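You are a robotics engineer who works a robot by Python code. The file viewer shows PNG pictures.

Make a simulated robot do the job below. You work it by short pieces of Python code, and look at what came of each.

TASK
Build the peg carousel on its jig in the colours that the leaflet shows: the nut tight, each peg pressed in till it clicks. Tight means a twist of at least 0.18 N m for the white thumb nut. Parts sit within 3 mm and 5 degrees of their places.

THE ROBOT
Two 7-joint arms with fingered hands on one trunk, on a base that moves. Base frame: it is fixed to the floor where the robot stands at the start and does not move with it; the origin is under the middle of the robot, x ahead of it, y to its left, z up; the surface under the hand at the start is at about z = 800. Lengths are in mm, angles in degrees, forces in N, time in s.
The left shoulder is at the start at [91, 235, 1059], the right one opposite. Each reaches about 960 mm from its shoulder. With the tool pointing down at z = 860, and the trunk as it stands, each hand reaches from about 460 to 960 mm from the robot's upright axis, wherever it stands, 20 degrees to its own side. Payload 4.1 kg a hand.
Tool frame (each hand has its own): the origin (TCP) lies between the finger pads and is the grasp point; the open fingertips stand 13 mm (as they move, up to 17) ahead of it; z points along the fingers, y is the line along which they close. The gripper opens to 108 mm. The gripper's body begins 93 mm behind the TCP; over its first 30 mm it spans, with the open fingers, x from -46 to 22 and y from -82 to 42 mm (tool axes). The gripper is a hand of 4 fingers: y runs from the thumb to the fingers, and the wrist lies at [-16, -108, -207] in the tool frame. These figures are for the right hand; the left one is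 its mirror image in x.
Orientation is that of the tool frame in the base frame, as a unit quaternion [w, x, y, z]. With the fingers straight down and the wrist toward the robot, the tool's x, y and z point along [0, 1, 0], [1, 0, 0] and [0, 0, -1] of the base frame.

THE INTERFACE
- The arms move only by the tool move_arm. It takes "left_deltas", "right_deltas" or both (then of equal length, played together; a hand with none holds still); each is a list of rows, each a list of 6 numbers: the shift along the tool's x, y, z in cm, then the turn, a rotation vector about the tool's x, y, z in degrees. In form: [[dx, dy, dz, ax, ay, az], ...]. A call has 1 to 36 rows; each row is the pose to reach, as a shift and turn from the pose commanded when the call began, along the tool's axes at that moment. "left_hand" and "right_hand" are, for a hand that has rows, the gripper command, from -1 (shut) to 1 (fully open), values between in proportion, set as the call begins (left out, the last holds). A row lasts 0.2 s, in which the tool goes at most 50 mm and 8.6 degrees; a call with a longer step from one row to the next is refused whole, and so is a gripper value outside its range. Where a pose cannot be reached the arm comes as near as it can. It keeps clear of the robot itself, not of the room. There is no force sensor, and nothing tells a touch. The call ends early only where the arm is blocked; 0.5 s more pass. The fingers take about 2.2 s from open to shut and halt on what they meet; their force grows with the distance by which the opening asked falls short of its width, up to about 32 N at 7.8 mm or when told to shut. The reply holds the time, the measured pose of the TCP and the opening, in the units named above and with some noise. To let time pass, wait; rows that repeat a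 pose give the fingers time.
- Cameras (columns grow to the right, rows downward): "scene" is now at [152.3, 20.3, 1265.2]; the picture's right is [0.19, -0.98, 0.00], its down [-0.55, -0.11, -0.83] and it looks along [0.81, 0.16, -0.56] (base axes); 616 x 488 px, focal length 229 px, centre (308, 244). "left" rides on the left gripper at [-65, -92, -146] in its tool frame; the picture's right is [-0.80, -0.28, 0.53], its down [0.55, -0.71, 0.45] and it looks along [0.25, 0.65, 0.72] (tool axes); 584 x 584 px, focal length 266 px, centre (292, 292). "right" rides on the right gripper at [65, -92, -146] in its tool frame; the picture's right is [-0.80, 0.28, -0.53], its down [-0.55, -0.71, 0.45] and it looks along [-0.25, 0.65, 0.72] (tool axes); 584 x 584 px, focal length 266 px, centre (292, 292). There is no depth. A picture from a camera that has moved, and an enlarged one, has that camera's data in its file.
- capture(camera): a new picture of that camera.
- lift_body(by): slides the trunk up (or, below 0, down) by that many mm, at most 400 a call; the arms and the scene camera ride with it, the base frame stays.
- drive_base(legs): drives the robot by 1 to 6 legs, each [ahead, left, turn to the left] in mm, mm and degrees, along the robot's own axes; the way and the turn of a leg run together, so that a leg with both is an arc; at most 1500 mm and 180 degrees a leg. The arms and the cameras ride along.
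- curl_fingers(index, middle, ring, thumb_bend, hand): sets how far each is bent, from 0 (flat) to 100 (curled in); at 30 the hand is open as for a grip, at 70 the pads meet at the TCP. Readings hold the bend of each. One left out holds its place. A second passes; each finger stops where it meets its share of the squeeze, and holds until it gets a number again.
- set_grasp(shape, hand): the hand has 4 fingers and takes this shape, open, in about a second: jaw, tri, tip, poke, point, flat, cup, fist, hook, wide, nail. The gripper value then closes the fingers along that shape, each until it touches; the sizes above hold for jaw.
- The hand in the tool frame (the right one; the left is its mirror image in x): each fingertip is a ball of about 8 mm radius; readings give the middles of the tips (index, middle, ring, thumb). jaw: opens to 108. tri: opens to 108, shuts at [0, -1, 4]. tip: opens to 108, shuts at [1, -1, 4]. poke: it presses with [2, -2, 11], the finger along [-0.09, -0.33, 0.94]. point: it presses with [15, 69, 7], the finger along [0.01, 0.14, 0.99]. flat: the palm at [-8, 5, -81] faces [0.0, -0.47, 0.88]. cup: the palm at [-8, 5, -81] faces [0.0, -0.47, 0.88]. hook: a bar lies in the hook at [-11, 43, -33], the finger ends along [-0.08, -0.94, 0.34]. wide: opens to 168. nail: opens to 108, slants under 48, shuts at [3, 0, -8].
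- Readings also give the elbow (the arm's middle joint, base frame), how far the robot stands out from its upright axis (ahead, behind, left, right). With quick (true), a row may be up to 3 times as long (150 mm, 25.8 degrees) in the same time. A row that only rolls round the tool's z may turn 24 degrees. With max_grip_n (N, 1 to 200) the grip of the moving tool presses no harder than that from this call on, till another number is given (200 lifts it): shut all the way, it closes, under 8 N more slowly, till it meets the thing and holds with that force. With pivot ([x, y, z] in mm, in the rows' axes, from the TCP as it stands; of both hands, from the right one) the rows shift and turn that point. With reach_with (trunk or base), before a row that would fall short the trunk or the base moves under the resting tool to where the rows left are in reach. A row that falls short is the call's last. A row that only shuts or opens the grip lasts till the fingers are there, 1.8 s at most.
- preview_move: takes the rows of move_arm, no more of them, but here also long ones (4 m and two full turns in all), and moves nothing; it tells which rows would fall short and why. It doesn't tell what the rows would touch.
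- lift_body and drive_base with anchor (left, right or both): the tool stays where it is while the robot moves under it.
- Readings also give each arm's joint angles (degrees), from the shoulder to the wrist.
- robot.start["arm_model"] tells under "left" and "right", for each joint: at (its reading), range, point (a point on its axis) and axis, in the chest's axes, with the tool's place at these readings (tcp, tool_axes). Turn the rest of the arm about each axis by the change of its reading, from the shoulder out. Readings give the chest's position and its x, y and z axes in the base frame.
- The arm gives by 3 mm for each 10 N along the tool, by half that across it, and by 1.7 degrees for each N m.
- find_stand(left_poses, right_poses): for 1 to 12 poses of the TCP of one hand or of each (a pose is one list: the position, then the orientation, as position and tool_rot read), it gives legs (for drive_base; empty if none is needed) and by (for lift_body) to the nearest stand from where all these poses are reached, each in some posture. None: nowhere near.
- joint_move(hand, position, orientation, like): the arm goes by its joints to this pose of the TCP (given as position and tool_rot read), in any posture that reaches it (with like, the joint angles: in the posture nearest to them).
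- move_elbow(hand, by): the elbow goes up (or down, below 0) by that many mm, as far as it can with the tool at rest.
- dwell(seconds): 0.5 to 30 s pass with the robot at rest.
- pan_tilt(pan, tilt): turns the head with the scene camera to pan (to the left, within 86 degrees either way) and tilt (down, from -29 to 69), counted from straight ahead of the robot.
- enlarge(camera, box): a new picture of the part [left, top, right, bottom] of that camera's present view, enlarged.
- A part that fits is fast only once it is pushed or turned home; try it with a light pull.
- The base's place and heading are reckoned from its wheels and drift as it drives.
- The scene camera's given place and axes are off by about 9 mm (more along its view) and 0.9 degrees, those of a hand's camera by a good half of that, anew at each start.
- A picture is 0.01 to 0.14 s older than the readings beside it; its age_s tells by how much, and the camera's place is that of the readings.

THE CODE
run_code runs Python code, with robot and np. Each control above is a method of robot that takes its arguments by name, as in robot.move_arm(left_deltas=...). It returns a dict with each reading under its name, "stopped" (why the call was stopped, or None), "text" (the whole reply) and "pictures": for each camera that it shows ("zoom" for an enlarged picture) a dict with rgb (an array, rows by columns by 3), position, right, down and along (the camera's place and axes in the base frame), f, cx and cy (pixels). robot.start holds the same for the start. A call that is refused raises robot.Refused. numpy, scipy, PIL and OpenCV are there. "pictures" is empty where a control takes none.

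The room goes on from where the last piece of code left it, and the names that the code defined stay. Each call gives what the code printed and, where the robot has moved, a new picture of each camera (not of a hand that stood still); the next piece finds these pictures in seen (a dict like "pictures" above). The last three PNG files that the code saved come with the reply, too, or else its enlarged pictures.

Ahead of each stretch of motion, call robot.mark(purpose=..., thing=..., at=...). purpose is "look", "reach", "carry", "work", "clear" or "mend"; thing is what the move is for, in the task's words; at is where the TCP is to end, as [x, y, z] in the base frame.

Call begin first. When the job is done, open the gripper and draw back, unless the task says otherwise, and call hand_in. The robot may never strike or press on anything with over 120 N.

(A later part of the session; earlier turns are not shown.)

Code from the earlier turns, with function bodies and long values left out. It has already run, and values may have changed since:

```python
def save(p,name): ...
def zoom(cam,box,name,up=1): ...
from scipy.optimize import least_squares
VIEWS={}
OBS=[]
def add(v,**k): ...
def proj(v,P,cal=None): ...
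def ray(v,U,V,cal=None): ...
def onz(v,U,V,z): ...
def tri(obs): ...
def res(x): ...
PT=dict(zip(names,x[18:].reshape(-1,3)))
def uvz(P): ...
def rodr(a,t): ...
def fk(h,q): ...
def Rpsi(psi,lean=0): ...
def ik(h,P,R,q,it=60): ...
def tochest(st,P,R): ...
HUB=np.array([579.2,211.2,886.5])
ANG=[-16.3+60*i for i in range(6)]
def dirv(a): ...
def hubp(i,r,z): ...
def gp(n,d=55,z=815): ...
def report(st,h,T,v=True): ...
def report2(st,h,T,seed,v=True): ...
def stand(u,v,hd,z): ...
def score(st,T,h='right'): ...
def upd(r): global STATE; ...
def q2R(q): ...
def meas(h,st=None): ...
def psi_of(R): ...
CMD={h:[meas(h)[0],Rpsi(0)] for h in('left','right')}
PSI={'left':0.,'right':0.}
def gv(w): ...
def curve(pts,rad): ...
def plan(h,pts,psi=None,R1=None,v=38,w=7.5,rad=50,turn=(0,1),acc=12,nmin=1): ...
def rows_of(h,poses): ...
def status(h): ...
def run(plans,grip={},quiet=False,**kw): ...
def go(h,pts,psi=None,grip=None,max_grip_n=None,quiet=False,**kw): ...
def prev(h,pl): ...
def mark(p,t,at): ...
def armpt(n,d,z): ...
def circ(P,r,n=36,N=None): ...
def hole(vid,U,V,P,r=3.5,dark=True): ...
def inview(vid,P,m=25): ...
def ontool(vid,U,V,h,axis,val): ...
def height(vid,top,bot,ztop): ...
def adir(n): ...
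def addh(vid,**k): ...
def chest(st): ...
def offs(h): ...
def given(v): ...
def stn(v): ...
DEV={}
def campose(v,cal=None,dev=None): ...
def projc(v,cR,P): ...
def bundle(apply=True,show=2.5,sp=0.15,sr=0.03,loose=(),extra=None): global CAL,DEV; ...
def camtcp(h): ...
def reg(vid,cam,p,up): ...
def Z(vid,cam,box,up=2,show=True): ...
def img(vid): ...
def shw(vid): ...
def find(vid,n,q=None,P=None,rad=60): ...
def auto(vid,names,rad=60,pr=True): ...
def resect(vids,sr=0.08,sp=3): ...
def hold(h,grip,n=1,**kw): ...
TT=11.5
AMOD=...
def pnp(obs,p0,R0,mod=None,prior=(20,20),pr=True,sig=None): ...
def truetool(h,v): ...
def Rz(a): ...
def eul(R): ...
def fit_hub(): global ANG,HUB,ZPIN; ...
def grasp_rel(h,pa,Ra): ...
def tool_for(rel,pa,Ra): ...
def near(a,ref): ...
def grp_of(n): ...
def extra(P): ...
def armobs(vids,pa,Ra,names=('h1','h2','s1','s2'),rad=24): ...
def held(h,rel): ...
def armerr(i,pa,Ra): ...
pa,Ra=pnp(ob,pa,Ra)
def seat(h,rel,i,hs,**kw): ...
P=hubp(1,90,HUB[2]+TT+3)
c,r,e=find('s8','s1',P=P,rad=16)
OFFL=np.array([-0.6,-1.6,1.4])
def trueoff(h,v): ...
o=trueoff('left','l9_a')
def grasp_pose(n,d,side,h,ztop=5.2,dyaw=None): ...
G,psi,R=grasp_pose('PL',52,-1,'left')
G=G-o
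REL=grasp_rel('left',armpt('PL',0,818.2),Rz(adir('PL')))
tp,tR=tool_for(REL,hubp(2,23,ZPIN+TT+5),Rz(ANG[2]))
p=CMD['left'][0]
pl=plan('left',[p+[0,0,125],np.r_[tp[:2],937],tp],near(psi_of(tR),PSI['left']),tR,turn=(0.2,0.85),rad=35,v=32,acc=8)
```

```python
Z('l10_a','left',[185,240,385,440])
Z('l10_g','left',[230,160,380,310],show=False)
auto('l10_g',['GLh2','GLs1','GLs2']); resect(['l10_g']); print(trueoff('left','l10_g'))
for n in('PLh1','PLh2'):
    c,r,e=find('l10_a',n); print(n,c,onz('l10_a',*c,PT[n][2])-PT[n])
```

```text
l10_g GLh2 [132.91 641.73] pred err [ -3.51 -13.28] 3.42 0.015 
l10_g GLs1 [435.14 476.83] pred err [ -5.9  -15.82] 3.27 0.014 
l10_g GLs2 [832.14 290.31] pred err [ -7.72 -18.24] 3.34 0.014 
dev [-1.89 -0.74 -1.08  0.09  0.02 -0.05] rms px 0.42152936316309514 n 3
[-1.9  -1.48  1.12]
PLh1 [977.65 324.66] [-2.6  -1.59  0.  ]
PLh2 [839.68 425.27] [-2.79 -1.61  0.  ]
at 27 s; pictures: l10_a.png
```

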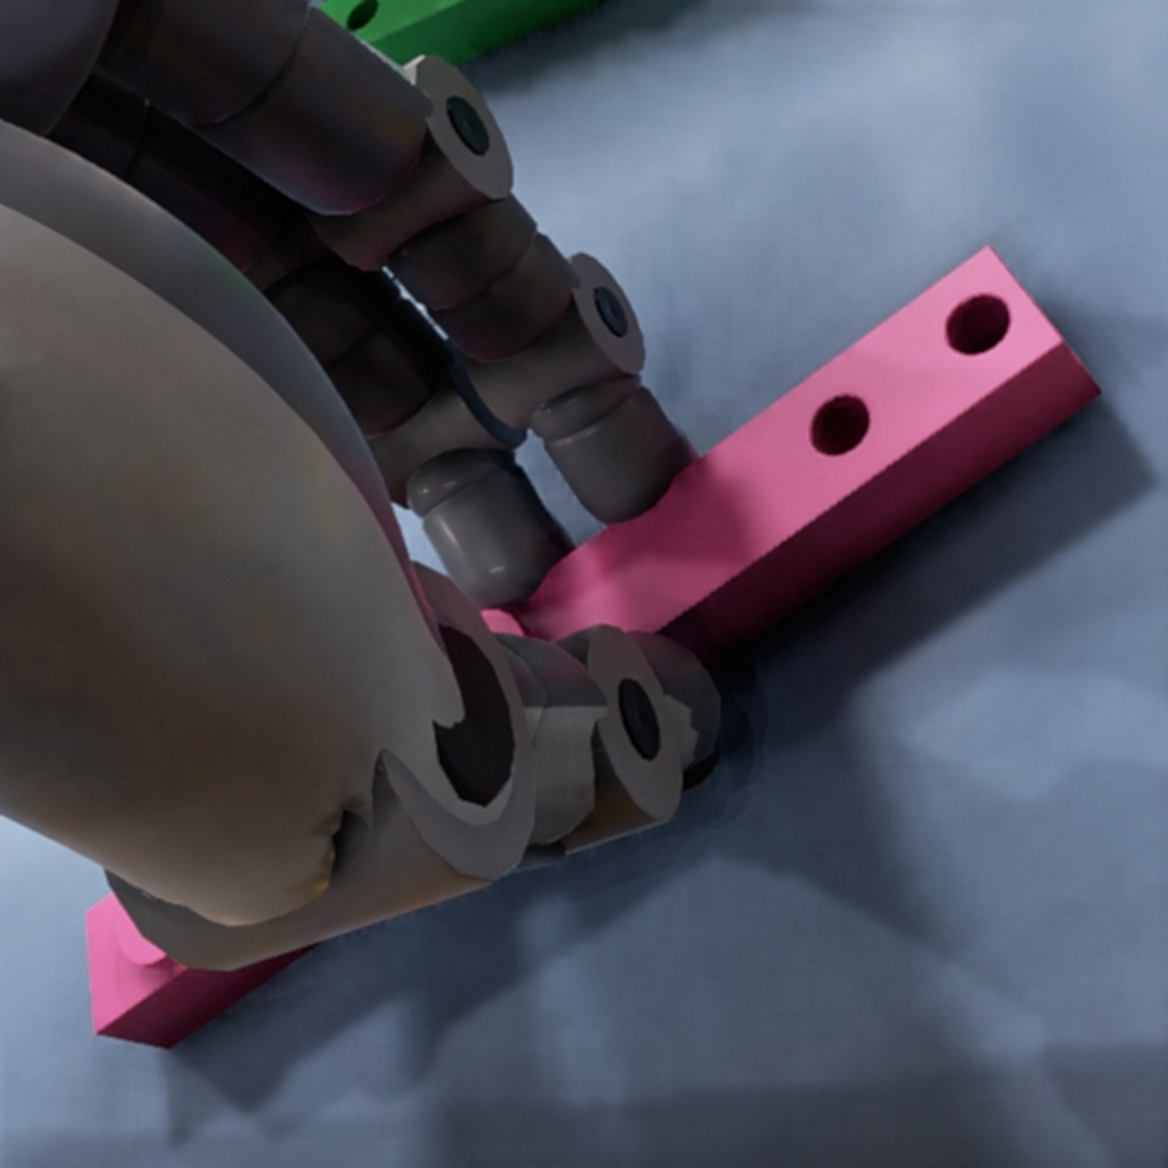

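```python
REL=grasp_rel('left',armpt('PL',0,818.2)+[-2.6,-1.6,0],Rz(adir('PL')+0.3))
tp,tR=tool_for(REL,hubp(2,23,ZPIN+TT+5),Rz(ANG[2]))
p=CMD['left'][0]
pl=plan('left',[p+[0,0,125],np.r_[tp[:2],937],tp],near(psi_of(tR),PSI['left']),tR,turn=(0.2,0.85),rad=35,v=32,acc=8)
mark('carry','pink arm',tp-[0,0,16])
run({'left':pl})
Z('l11_a','left',[300,205,470,375])
Z('s11','scene',[212,228,302,300])
```

```text
left t 30.8 at [565.3 284.4 911.9] off [-1.34 -0.87  3.01] rot off [-0.26  0.05  0.14] w 12.6 q [  46.   68.  -32.  139.   51. -100.   76.] stop None
at 31 s; pictures: scene, left, l11_a.png, s11.png
```

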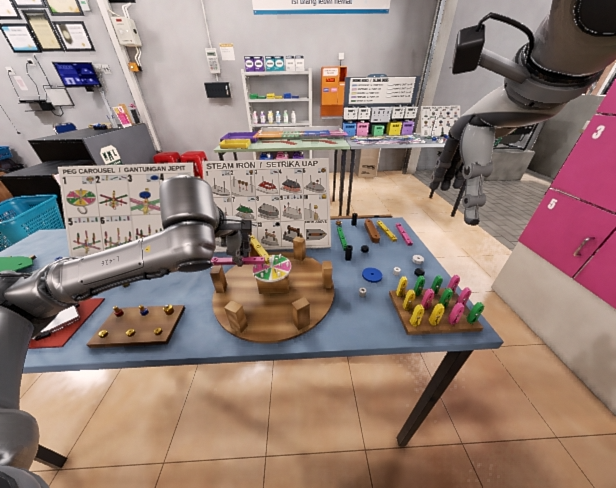

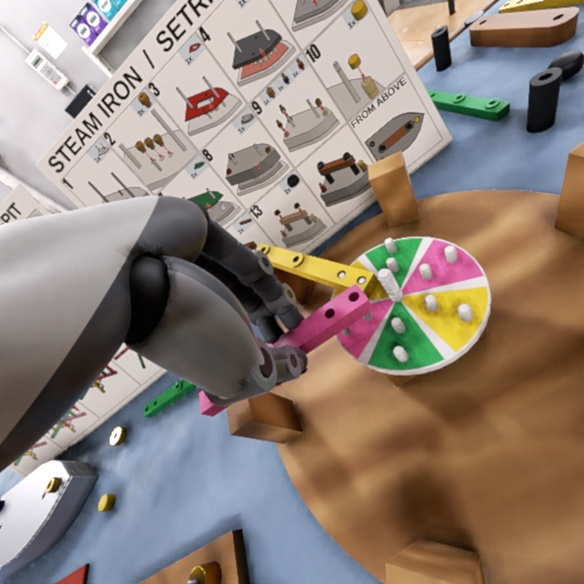

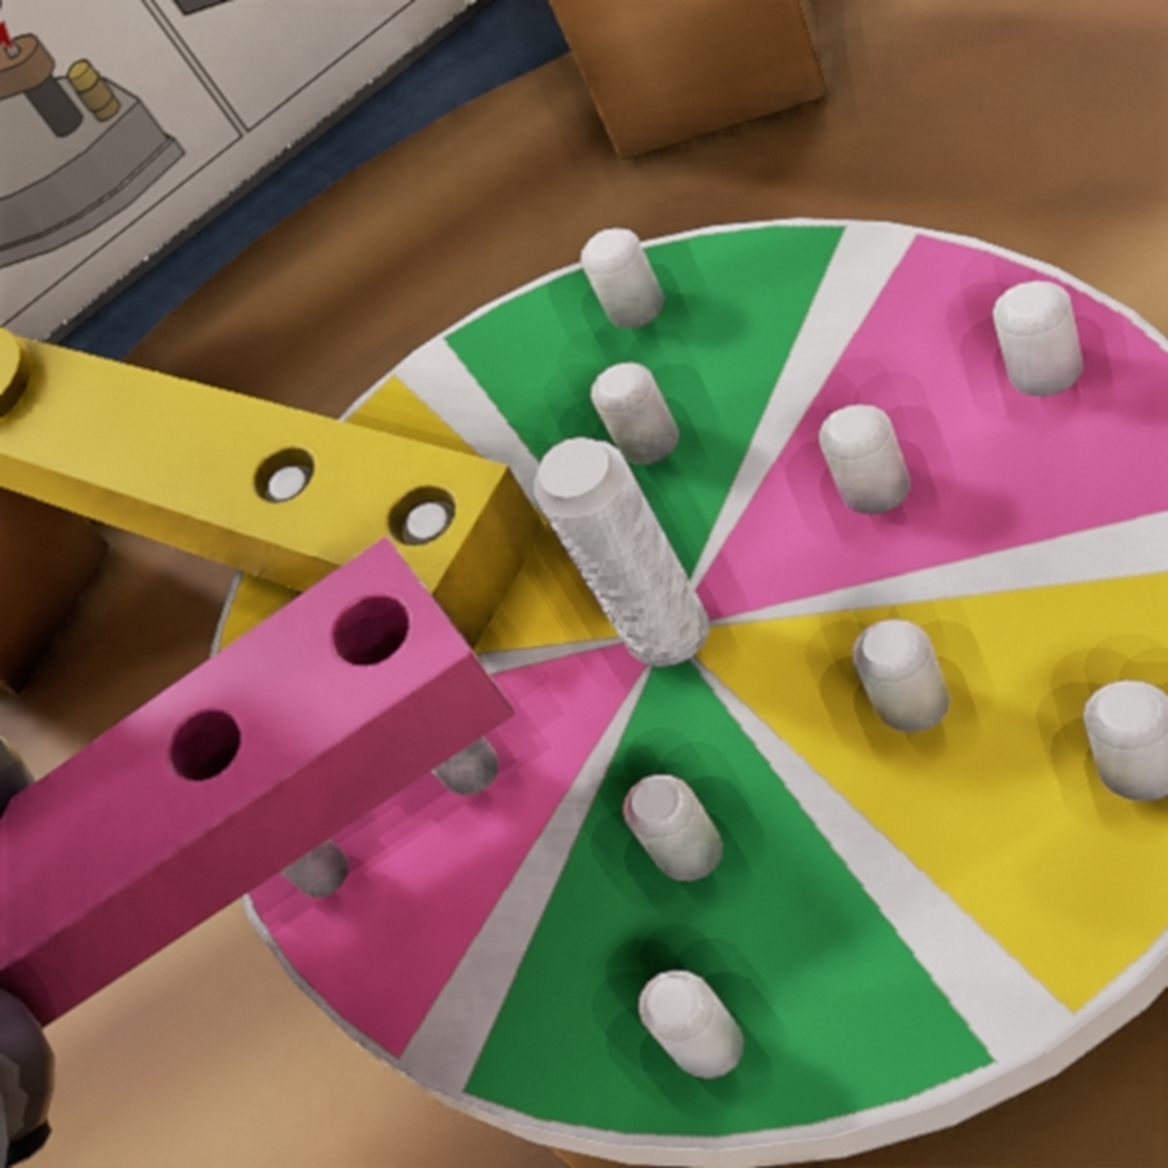

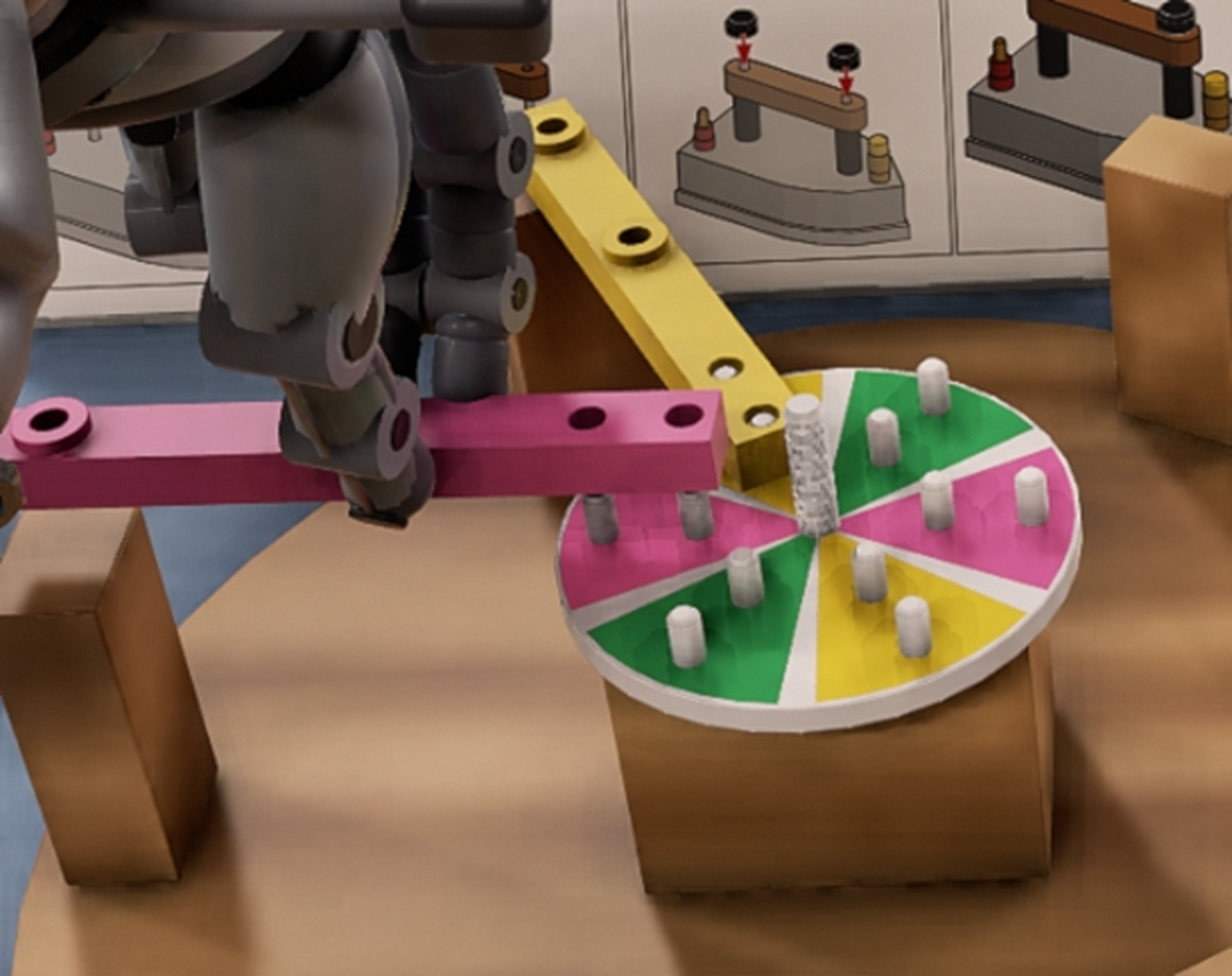

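```python
add('l11_a',c0b=(444,338),c0a=(846,227),c5b=(918,234),c4a=(1075,1015),c3b=(997,1061),c3a=(465,1090),c2b=(400,1057),c1a=(396,378),p0o=(608,249),p0i=(618,386),p5o=(1033,303),p5i=(853,427),p4i=(887,644),p4o=(1125,710),p3i=(654,799),p3o=(668,998),stud=(574,468))
add('s11',c0b=(856,371),c0a=(1033,426),c5b=(1051,449),c5a=(1047,588),c4b=(1025,612),c4a=(817,701),c3b=(778,703),c3a=(587,632),c2b=(571,609),p0o=(932,364),p0i=(882,414),p5i=(936,477),p5o=(1030,473),p4i=(868,548),p4o=(912,603),p3i=(743,554),p3o=(684,613),stud=(803,404))
resect(['l11_a'],sr=0.1); resect(['s11'],sr=0.03,sp=1); print(trueoff('left','l11_a'))
pa,Ra=held('left',REL)
ob=armobs(['l11_a','s11'],pa,Ra,('h1','h2','s2'),rad=40)+[('l11_a','nR',386,537),('l11_a','nL',471,648),('l11_a','nLb',514,711),('s11','nL',711,441),('s11','nR',722,391),('s11','nLb',719,490)]
pa,Ra=pnp(ob,pa,Ra); armerr(2,pa,Ra)
for n,r in(('s1',90),('s2',140)):
    P=hubp(1,r,HUB[2]+TT+3); c,rr,e=find('s11',n,P=P,rad=16); print(n,c-proj('s11',P))
```

```text
dev [-0.66 -0.34 -1.09  0.14 -0.13 -0.07] rms px 1.841898612025977 n 17
dev [-0.27  0.24  1.53  0.01 -0.   -0.02] rms px 0.8775316013588175 n 18
[-1.59 -0.99  2.31]
l11_a h1 [370.5  630.48] [ 5.54 -8.14] 3.56 0.007 
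l11_a h2 [204.8 745. ] [ 1.93 -9.49] 3.55 0.007 
s11 h1 [684.07 415.65] [ 2.96 -2.98] 3.53 0.012 
s11 h2 [587.2  418.41] [ 3.02 -4.06] 3.47 0.014 
s11 s2 [ 49.05 420.18] [  5.15 -10.86] 3.38 0.011 
res {('l11', 'h1'): (-0.6, 0.2), ('l11', 'h2'): (0.5, -0.0), ('s11', 'h1'): (0.5, -0.0), ('s11', 'h2'): (0.5, -0.1), ('s11', 's2'): (-0.1, -0.1), ('l11', 'nR'): (-0.2, 0.2), ('l11', 'nL'): (-1.0, 1.5), ('l11', 'nLb'): (1.1, 0.4), ('s11', 'nL'): (0.5, -0.6), ('s11', 'nR'): (0.1, -1.4), ('s11', 'nLb'): (-0.3, -0.8)} sd [0.18 0.07 0.23 0.86 0.16 0.17]
h1 bottom err (radial, side, height) [-0.75  0.46 16.57] h2 [-0.75  0.2  16.64] yaw,pitch,roll [-0.84 -0.23  0.95]
s1 [ 6.82 -3.13]
s2 [12.41 -4.52]
at 31 s; pictures: none, as the robot has not moved
```

```python
HN=[n for n in PT if (n[0] in 'pc' and n[1].isdigit()) or n=='stud']
HMOD={n:Rz(-ANG[0])@(PT[n]-HUB) for n in HN}
def hubfit(groups,apply=True,sh=(0.3,0.5),fix=None):
    """joint fit of the hub's pose and of each camera station's small error"""
    keys=[stn(VIEWS[g[0]]) for g in groups]
    def un(x): return HUB+np.r_[x[:2],0],ANG[0]+x[2],dict(zip(keys,x[3:].reshape(-1,6)))
    def res(x):
        H,a,dev=un(x); r=[]
        for g,k in zip(groups,keys):
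            cR=campose(VIEWS[g[0]],None,dev)
            for o in OBS:
                if o[0] in g and o[1] in PT:
                    P=H+Rz(a)@HMOD[o[1]] if o[1] in HMOD else PT[o[1]]
                    r+=list((projc(VIEWS[o[0]],cR,P)-o[2:])/(1.0 if o[1] in HMOD else 0.7))
            r+=list(dev[k]/([1.5]*3+[0.03]*3 if k[0]=='scene' else [2]*3+[0.08]*3))
        return np.r_[r,x[:2]/sh[0],x[2]/sh[1]]
    s=least_squares(res,np.zeros(3+6*len(keys)),loss='soft_l1',f_scale=2); H,a,dev=un(s.x)
    print('hub shift',s.x[:3],'rms',np.sqrt(np.mean(s.fun**2)),dev)
    if apply:
        HUB[:]=H; ANG[:]=[a+60*i for i in range(6)]; DEV.update(dev)
        for n in HMOD: PT[n]=H+Rz(a)@HMOD[n]
hubfit([['l11_a'],['s11']])
pa,Ra=pnp(ob,pa,Ra); armerr(2,pa,Ra)
for n,r in(('s1',90),('s2',140)):
    P=hubp(1,r,HUB[2]+TT+3); c,rr,e=find('s11',n,P=P,rad=16); print(n,Rz(-ANG[1])@(onz('s11',*c,P[2])-P))
```

```text
hub shift [0.02 0.   0.12] rms 1.3194923006842996 {('left', 30.8): array([-0.51, -0.35, -1.01,  0.08, -0.09,  0.03]), ('scene', 30.8): array([-0.19,  0.13,  1.57,  0.  , -0.01, -0.  ])}
res {('l11', 'h1'): (-0.5, 0.1), ('l11', 'h2'): (0.3, -0.3), ('s11', 'h1'): (0.4, 0.1), ('s11', 'h2'): (0.4, -0.0), ('s11', 's2'): (-0.2, 0.0), ('l11', 'nR'): (0.1, 0.0), ('l11', 'nL'): (-0.9, 1.7), ('l11', 'nLb'): (1.1, 0.5), ('s11', 'nL'): (0.3, -0.5), ('s11', 'nR'): (-0.1, -1.3), ('s11', 'nLb'): (-0.5, -0.7)} sd [0.18 0.07 0.22 0.86 0.16 0.17]
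h1 bottom err (radial, side, height) [-0.75  0.47 16.59] h2 [-0.75  0.17 16.66] yaw,pitch,roll [-0.97 -0.2   0.96]
s1 [ 0.28 -1.82  0.  ]
s2 [ 0.19 -3.24  0.  ]
at 31 s; pictures: none, as the robot has not moved
```

```python
REL=grasp_rel('left',pa,Ra)
seat('left',REL,2,[14.5,12.3,10,7,3.5,1,-0.6])
Z('s12','scene',[212,228,302,300])
def armpos(vid,i,names=('s1','s2'),rad=24):
    for n in names:
        P=hubp(i,dict(s1=90,s2=140)[n],HUB[2]+TT+3)
        if inview(vid,P):
            c,rr,e=find(vid,n,P=P,rad=rad); print('arm',i,n,Rz(-ANG[i])@(onz(vid,*c,P[2])-P),round(rr,2),round(e,3))
DEV[stn(VIEWS['s12'])]=DEV[stn(VIEWS['s11'])]
armpos('s12',1); armpos('s12',2)
```

```text
left t 32.7 at [564.6 286.6 893.4] off [-1.36  0.65  1.84] rot off [ 0.03 -0.16 -0.01] w 12.6 q [ 44.  67. -34. 140.  46. -99.  77.] stop None
arm 1 s1 [ 0.41 -1.99  0.  ] 3.31 0.016
arm 1 s2 [ 4.54 -6.91  0.  ] 3.62 0.19
arm 2 s1 [-0.77  0.5   0.  ] 4.62 0.204
arm 2 s2 [-5.45  7.55  0.  ] 3.63 0.087
at 33 s; pictures: scene, left, s12.png
```

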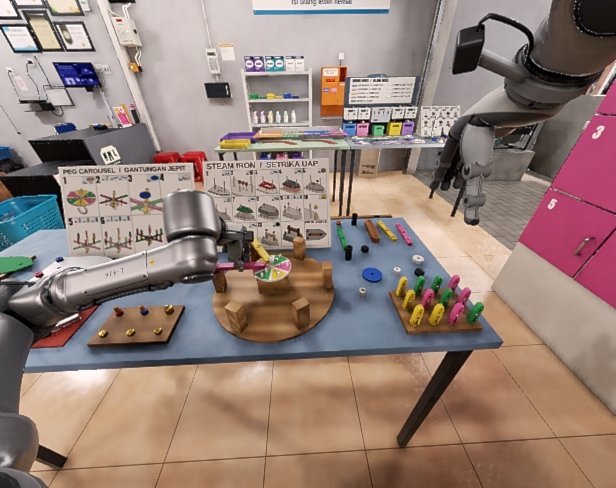

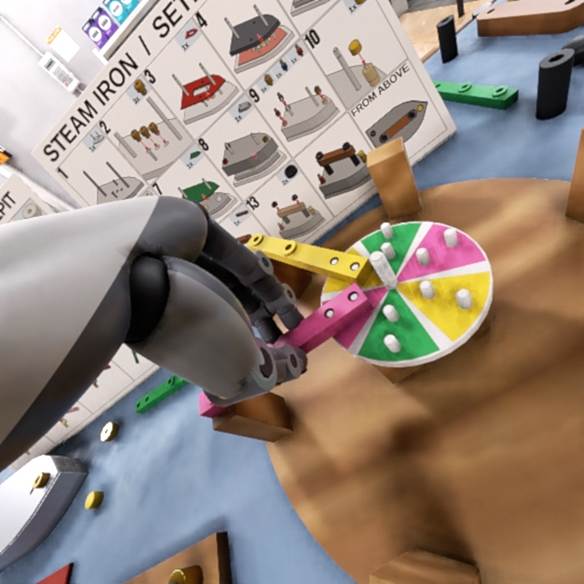

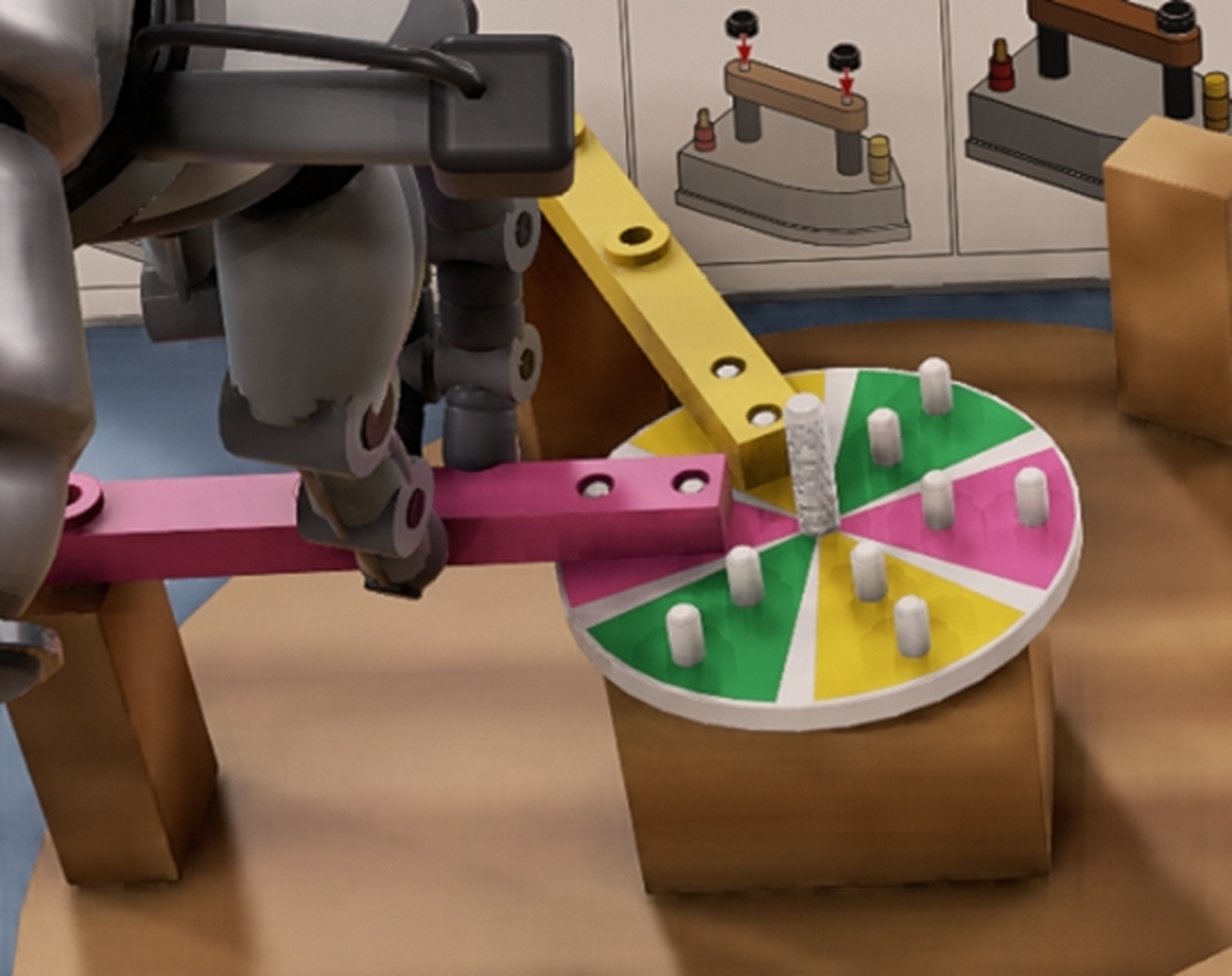

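```python
mark('clear','pink arm',CMD['left'][0]+[0,0,40])
hold('left',gv(32))
G,psi,R=grasp_pose('GL',88,1,'left'); print(G,psi)
G=G-[-1.2,-1.3,1.0]+[0,0,30]
p=CMD['left'][0]
pl=plan('left',[p+[0,0,45],np.r_[G[:2],935],G],psi,R,turn=(0.15,0.8),rad=45)
mark('reach','green arm',G-[0,0,30])
run({'left':pl})
Z('l13_a','left',[130,250,400,520])
Z('s13','scene',[205,228,302,305])
```

```text
left t 34.3 at [565.7 284.4 894.2] off [-0.26 -1.55  2.64] rot off [-0.12 -0.18 -0.09] w 33.2 q [ 44.  67. -34. 140.  46. -99.  77.] stop None
[[-9.3, 22.6, 3.9], [9.1, 23.6, 3.7], [27.2, -7.5, -59.7], [1.6, -23.4, 2.6]] [58.0, 58.0, 95.0, 57.0]
[633.33 499.56 812.93] 7.451420982359309
left t 37.2 at [633.5 500.8 844.8] off [-1.03 -0.06  2.87] rot off [-0.12  0.15 -0.24] w 33.1 q [ 25.  78. -20. 112.  56. -67.  44.] stop None
at 37 s; pictures: scene, left, l13_a.png, s13.png
```

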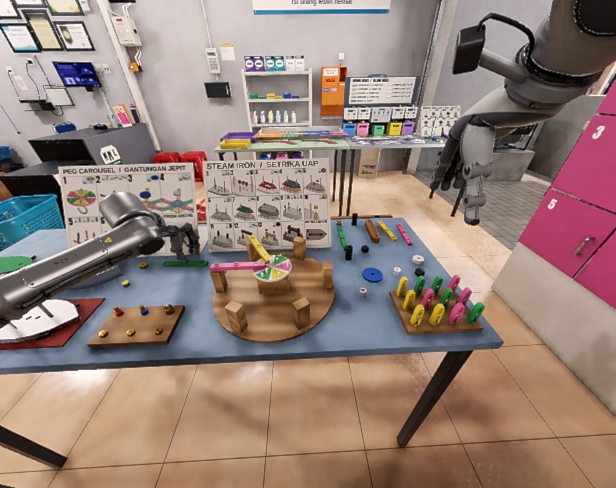

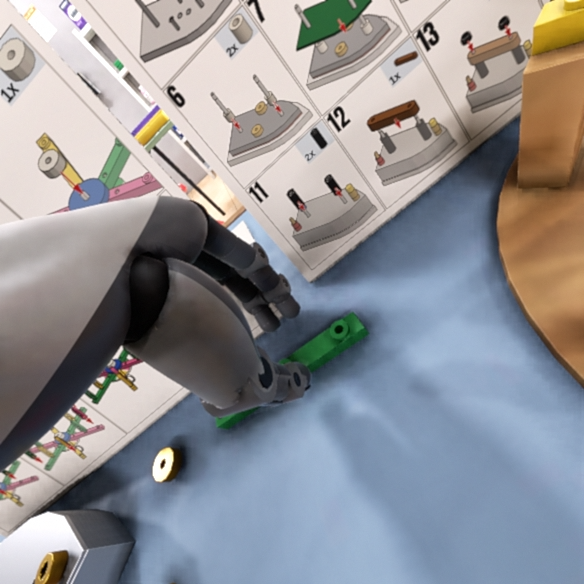

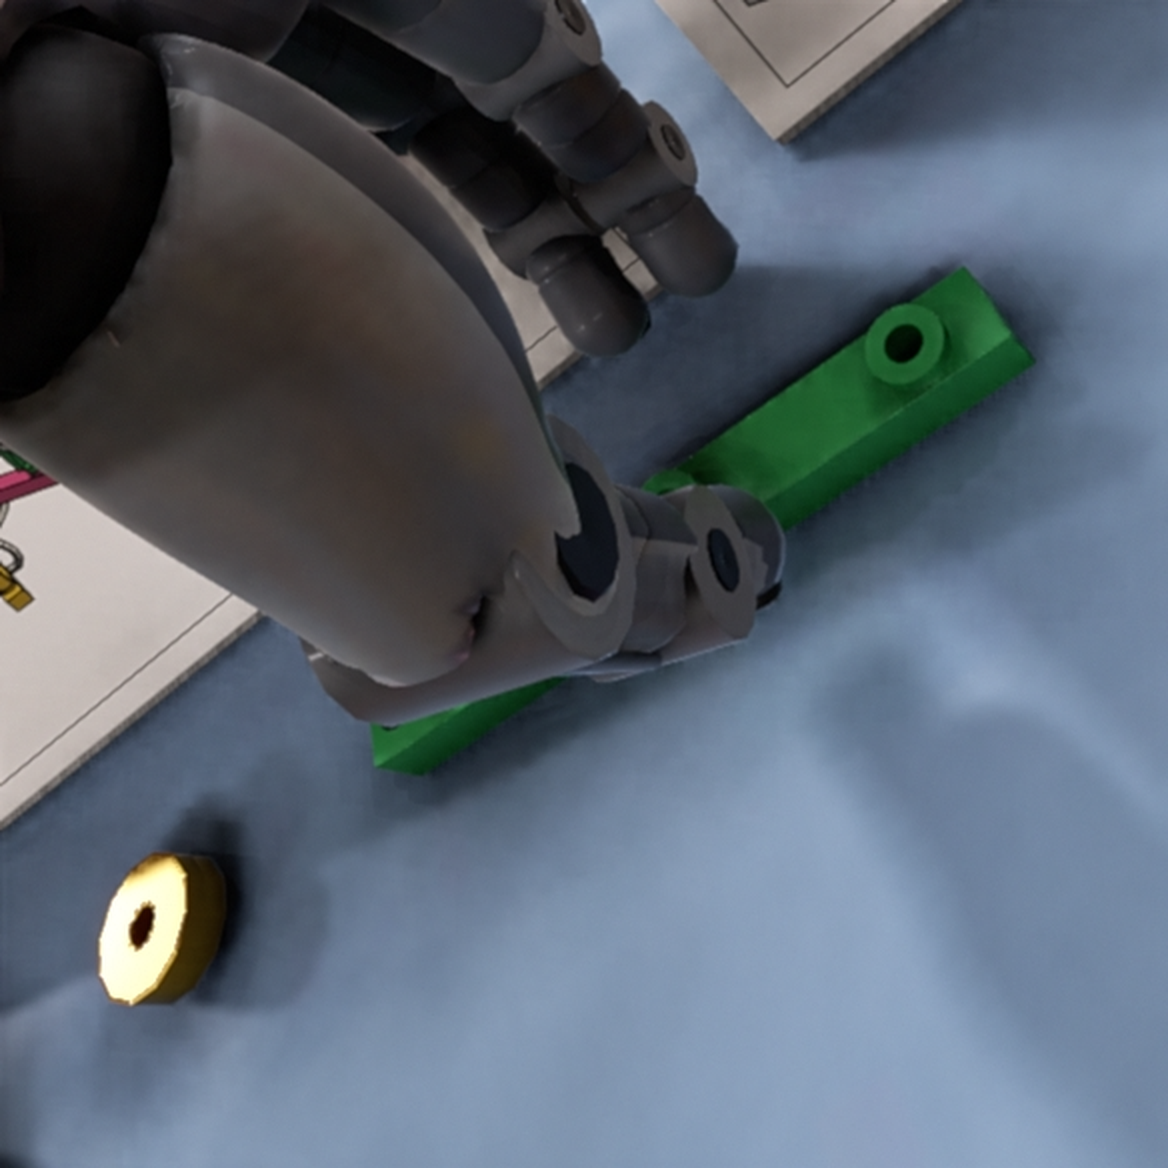

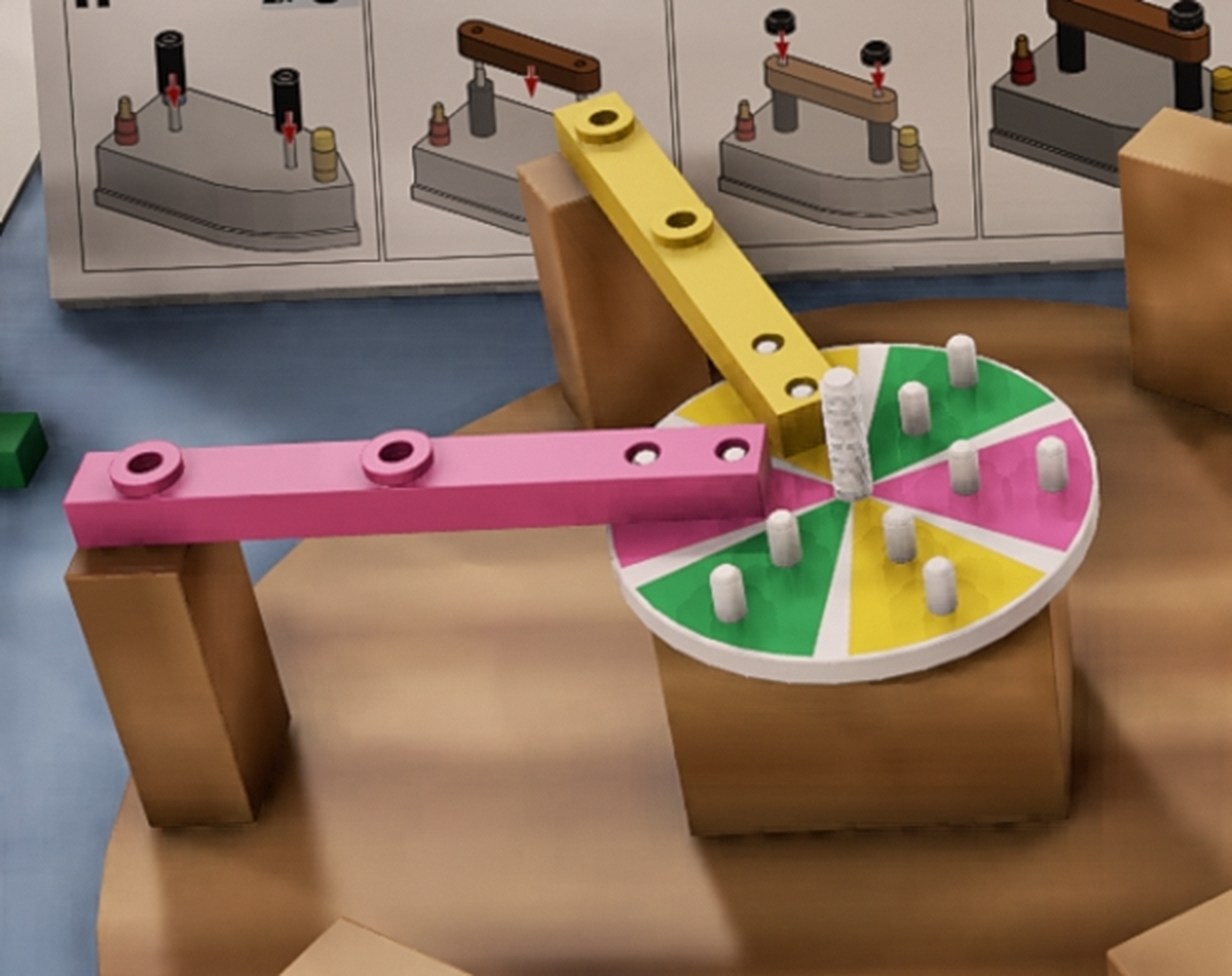

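```python
def armframe(n): return armpt(n,0,PT[n+'s1'][2]-3.05),Rz(adir(n))
def addarm(vid,n,**k):
    pa,Ra=armframe(n)
    for m,q in k.items(): PT[n+'_'+m]=pa+Ra@np.array(AMOD[m],float); add(vid,**{n+'_'+m:q})
addarm('l13_a','GL',fL=(964,268),fR=(1011,335),fRb=(1036,362),nR=(374,765),nRb=(418,774)); auto('l13_a',['GLs2']); resect(['l13_a'],sp=1.5)
o=trueoff('left','l13_a'); print(o)
DEV[stn(VIEWS['s13'])]=DEV[stn(VIEWS['s11'])]; armpos('s13',1); armpos('s13',2)
G,psi,R=grasp_pose('GL',88,1,'left',ztop=5.9); G=G-o+R@[0,1.5,0]; print(G,psi)
go('left',[G+[0,0,16],G],psi,R1=R,v=12,acc=4,turn=(0,0.5),rad=8)
hold('left',-1,max_grip_n=20)
REL=grasp_rel('left',*armframe('GL'))
tp,tR=tool_for(REL,hubp(0,23,ZPIN+TT+5),Rz(ANG[0])); print(tp,psi_of(tR))
p=CMD['left'][0]
pl=plan('left',[p+[-10,0,135],np.r_[tp[:2],950],tp],near(psi_of(tR),PSI['left']),tR,turn=(0.25,0.85),rad=35,v=35,acc=9); prev('left',pl)
Z('l14_a','left',[160,260,380,480])
```

```text
l13_a GLs2 [903.45 343.37] pred err [-10.02  -6.31] 3.35 0.005 
dev [-0.62 -0.76 -1.58 -0.14 -0.01  0.18] rms px 0.7632339940015327 n 6
[-1.87 -0.88  1.12]
arm 1 s1 [ 1.18 -3.22  0.  ] 3.32 0.018
arm 1 s2 [ 1.13 -4.43  0.  ] 3.31 0.014
arm 2 s1 [ 0.16 -1.78  0.  ] 3.37 0.011
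arm 2 s2 [ 0.32 -1.55  0.  ] 3.38 0.013
[636.72 500.64 811.19] 7.451420982359309
left t 38.6 at [635.1 500.7 814.3] off [-1.62  0.06  3.11] rot off [-0.04  0.07 -0.07] w 33.4 q [ 23.  76. -22. 110.  52. -65.  44.] stop None
left t 40.1 at [635.5 500.7 814.7] off [-1.22  0.06  3.51] rot off [-0.05  0.24 -0.07] w 11.0 q [ 23.  76. -22. 110.  53. -65.  44.] stop None
[[-9.7, 9.6, 5.0], [8.7, 10.7, 4.4], [27.2, -7.5, -59.7], [0.9, -19.2, 3.8]] [67.0, 68.0, 95.0, 63.0]
[688.16 182.98 907.12] 70.01450392859535
19 rows; every row is in reach
left fingertips at the last pose, as now bent (base frame): [[700.0, 188.0, 904.0], [683.0, 195.0, 905.0], [658.0, 181.0, 968.0], [680.0, 164.0, 904.0]]
at 40 s; pictures: scene, left, l14_a.png
```

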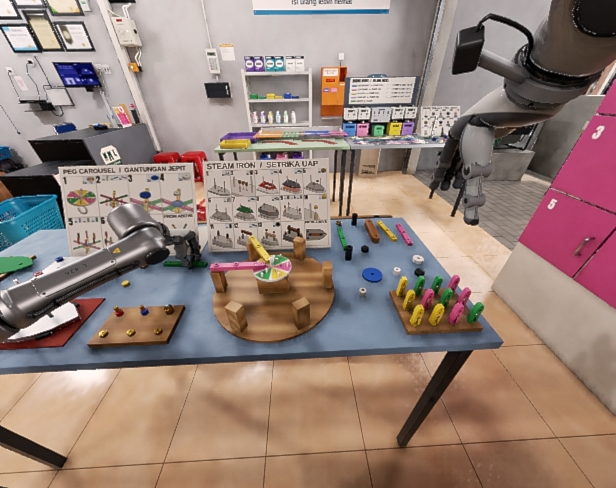

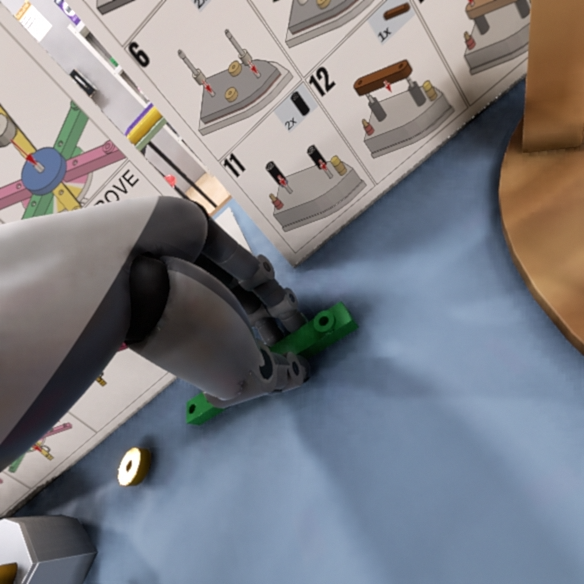

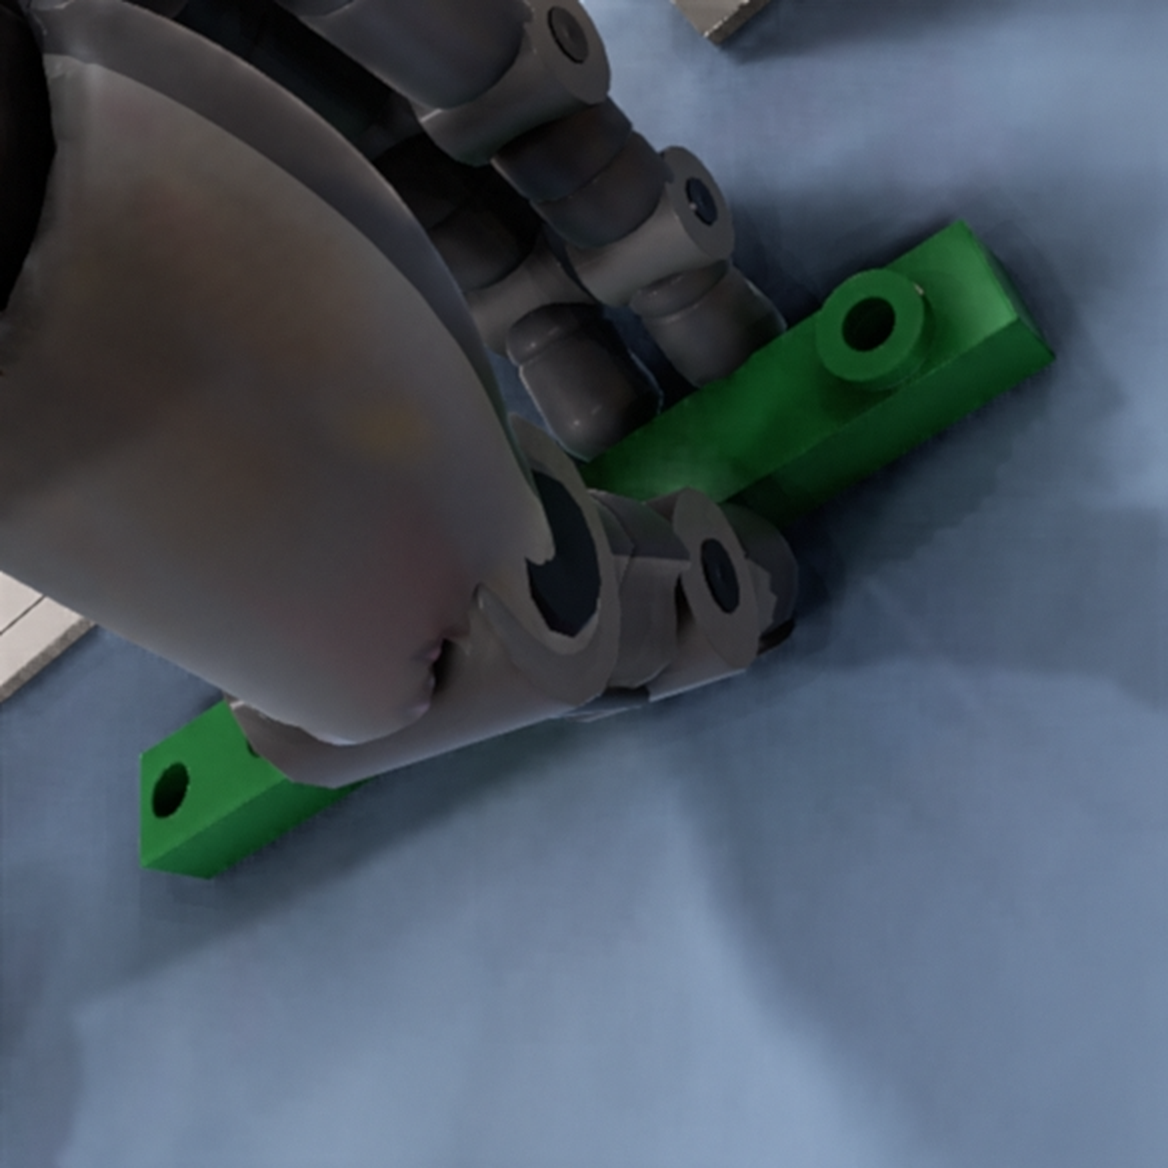

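```python
pa,Ra=armframe('GL')
ob=armobs(['l14_a'],pa,Ra,('h1','s2'),rad=70)+[('l14_a','fL',962,221),('l14_a','fR',1018,315),('l14_a','fRb',1056,357),('l14_a','nR',141,865),('l14_a','nL',141,756),('l14_a','nRb',209,879)]
pa,Ra=pnp(ob,pa,Ra); p,R=meas('left'); IN=(R.T@(pa-p),R.T@Ra); print(IN[0],eul(Ra))
def tool_true(IN,pa,Ra,o): p,R=tool_for(IN,pa,Ra); return p-o,R
tp,tR=tool_true(IN,hubp(0,23,ZPIN+TT+5),Rz(ANG[0]),np.array([-1.6,-1,1.8])); print(tp,psi_of(tR))
p=CMD['left'][0]
pl=plan('left',[p+[-10,0,135],np.r_[tp[:2],950],tp],near(psi_of(tR),PSI['left']),tR,turn=(0.25,0.85),rad=35,v=35,acc=9)
mark('carry','green arm',tp-[0,0,16])
run({'left':pl})
Z('l15_a','left',[90,330,260,500])
Z('s15','scene',[232,222,322,294])
```

```text
l14_a h1 [170.09 790.32] [-6.62 -9.52] 3.42 0.017 
l14_a s2 [868.42 323.99] [ 8.95 31.41] 3.5 0.005 
res {('l14', 'h1'): (1.0, -0.4), ('l14', 's2'): (0.2, 0.2), ('l14', 'fL'): (-0.4, -3.0), ('l14', 'fR'): (-0.6, 1.0), ('l14', 'fRb'): (-0.3, 0.1), ('l14', 'nR'): (-1.2, 2.3), ('l14', 'nL'): (-0.7, -0.6), ('l14', 'nRb'): (-2.0, 0.6)} sd [0.13 0.2  0.22 0.68 0.31 0.21]
[87.81 -4.95 -3.97] [-81.65   0.19  -0.1 ]
[690.59 185.46 908.94] 72.95035225019323
left t 45.2 at [690.  185.1 911.7] off [-0.59 -0.36  2.76] rot off [-0.16  0.08 -0.33] w 9.3 q [ 104.   44.  -98.   99.   84. -103.  144.] stop None
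at 45 s; pictures: scene, left, l15_a.png, s15.png
```

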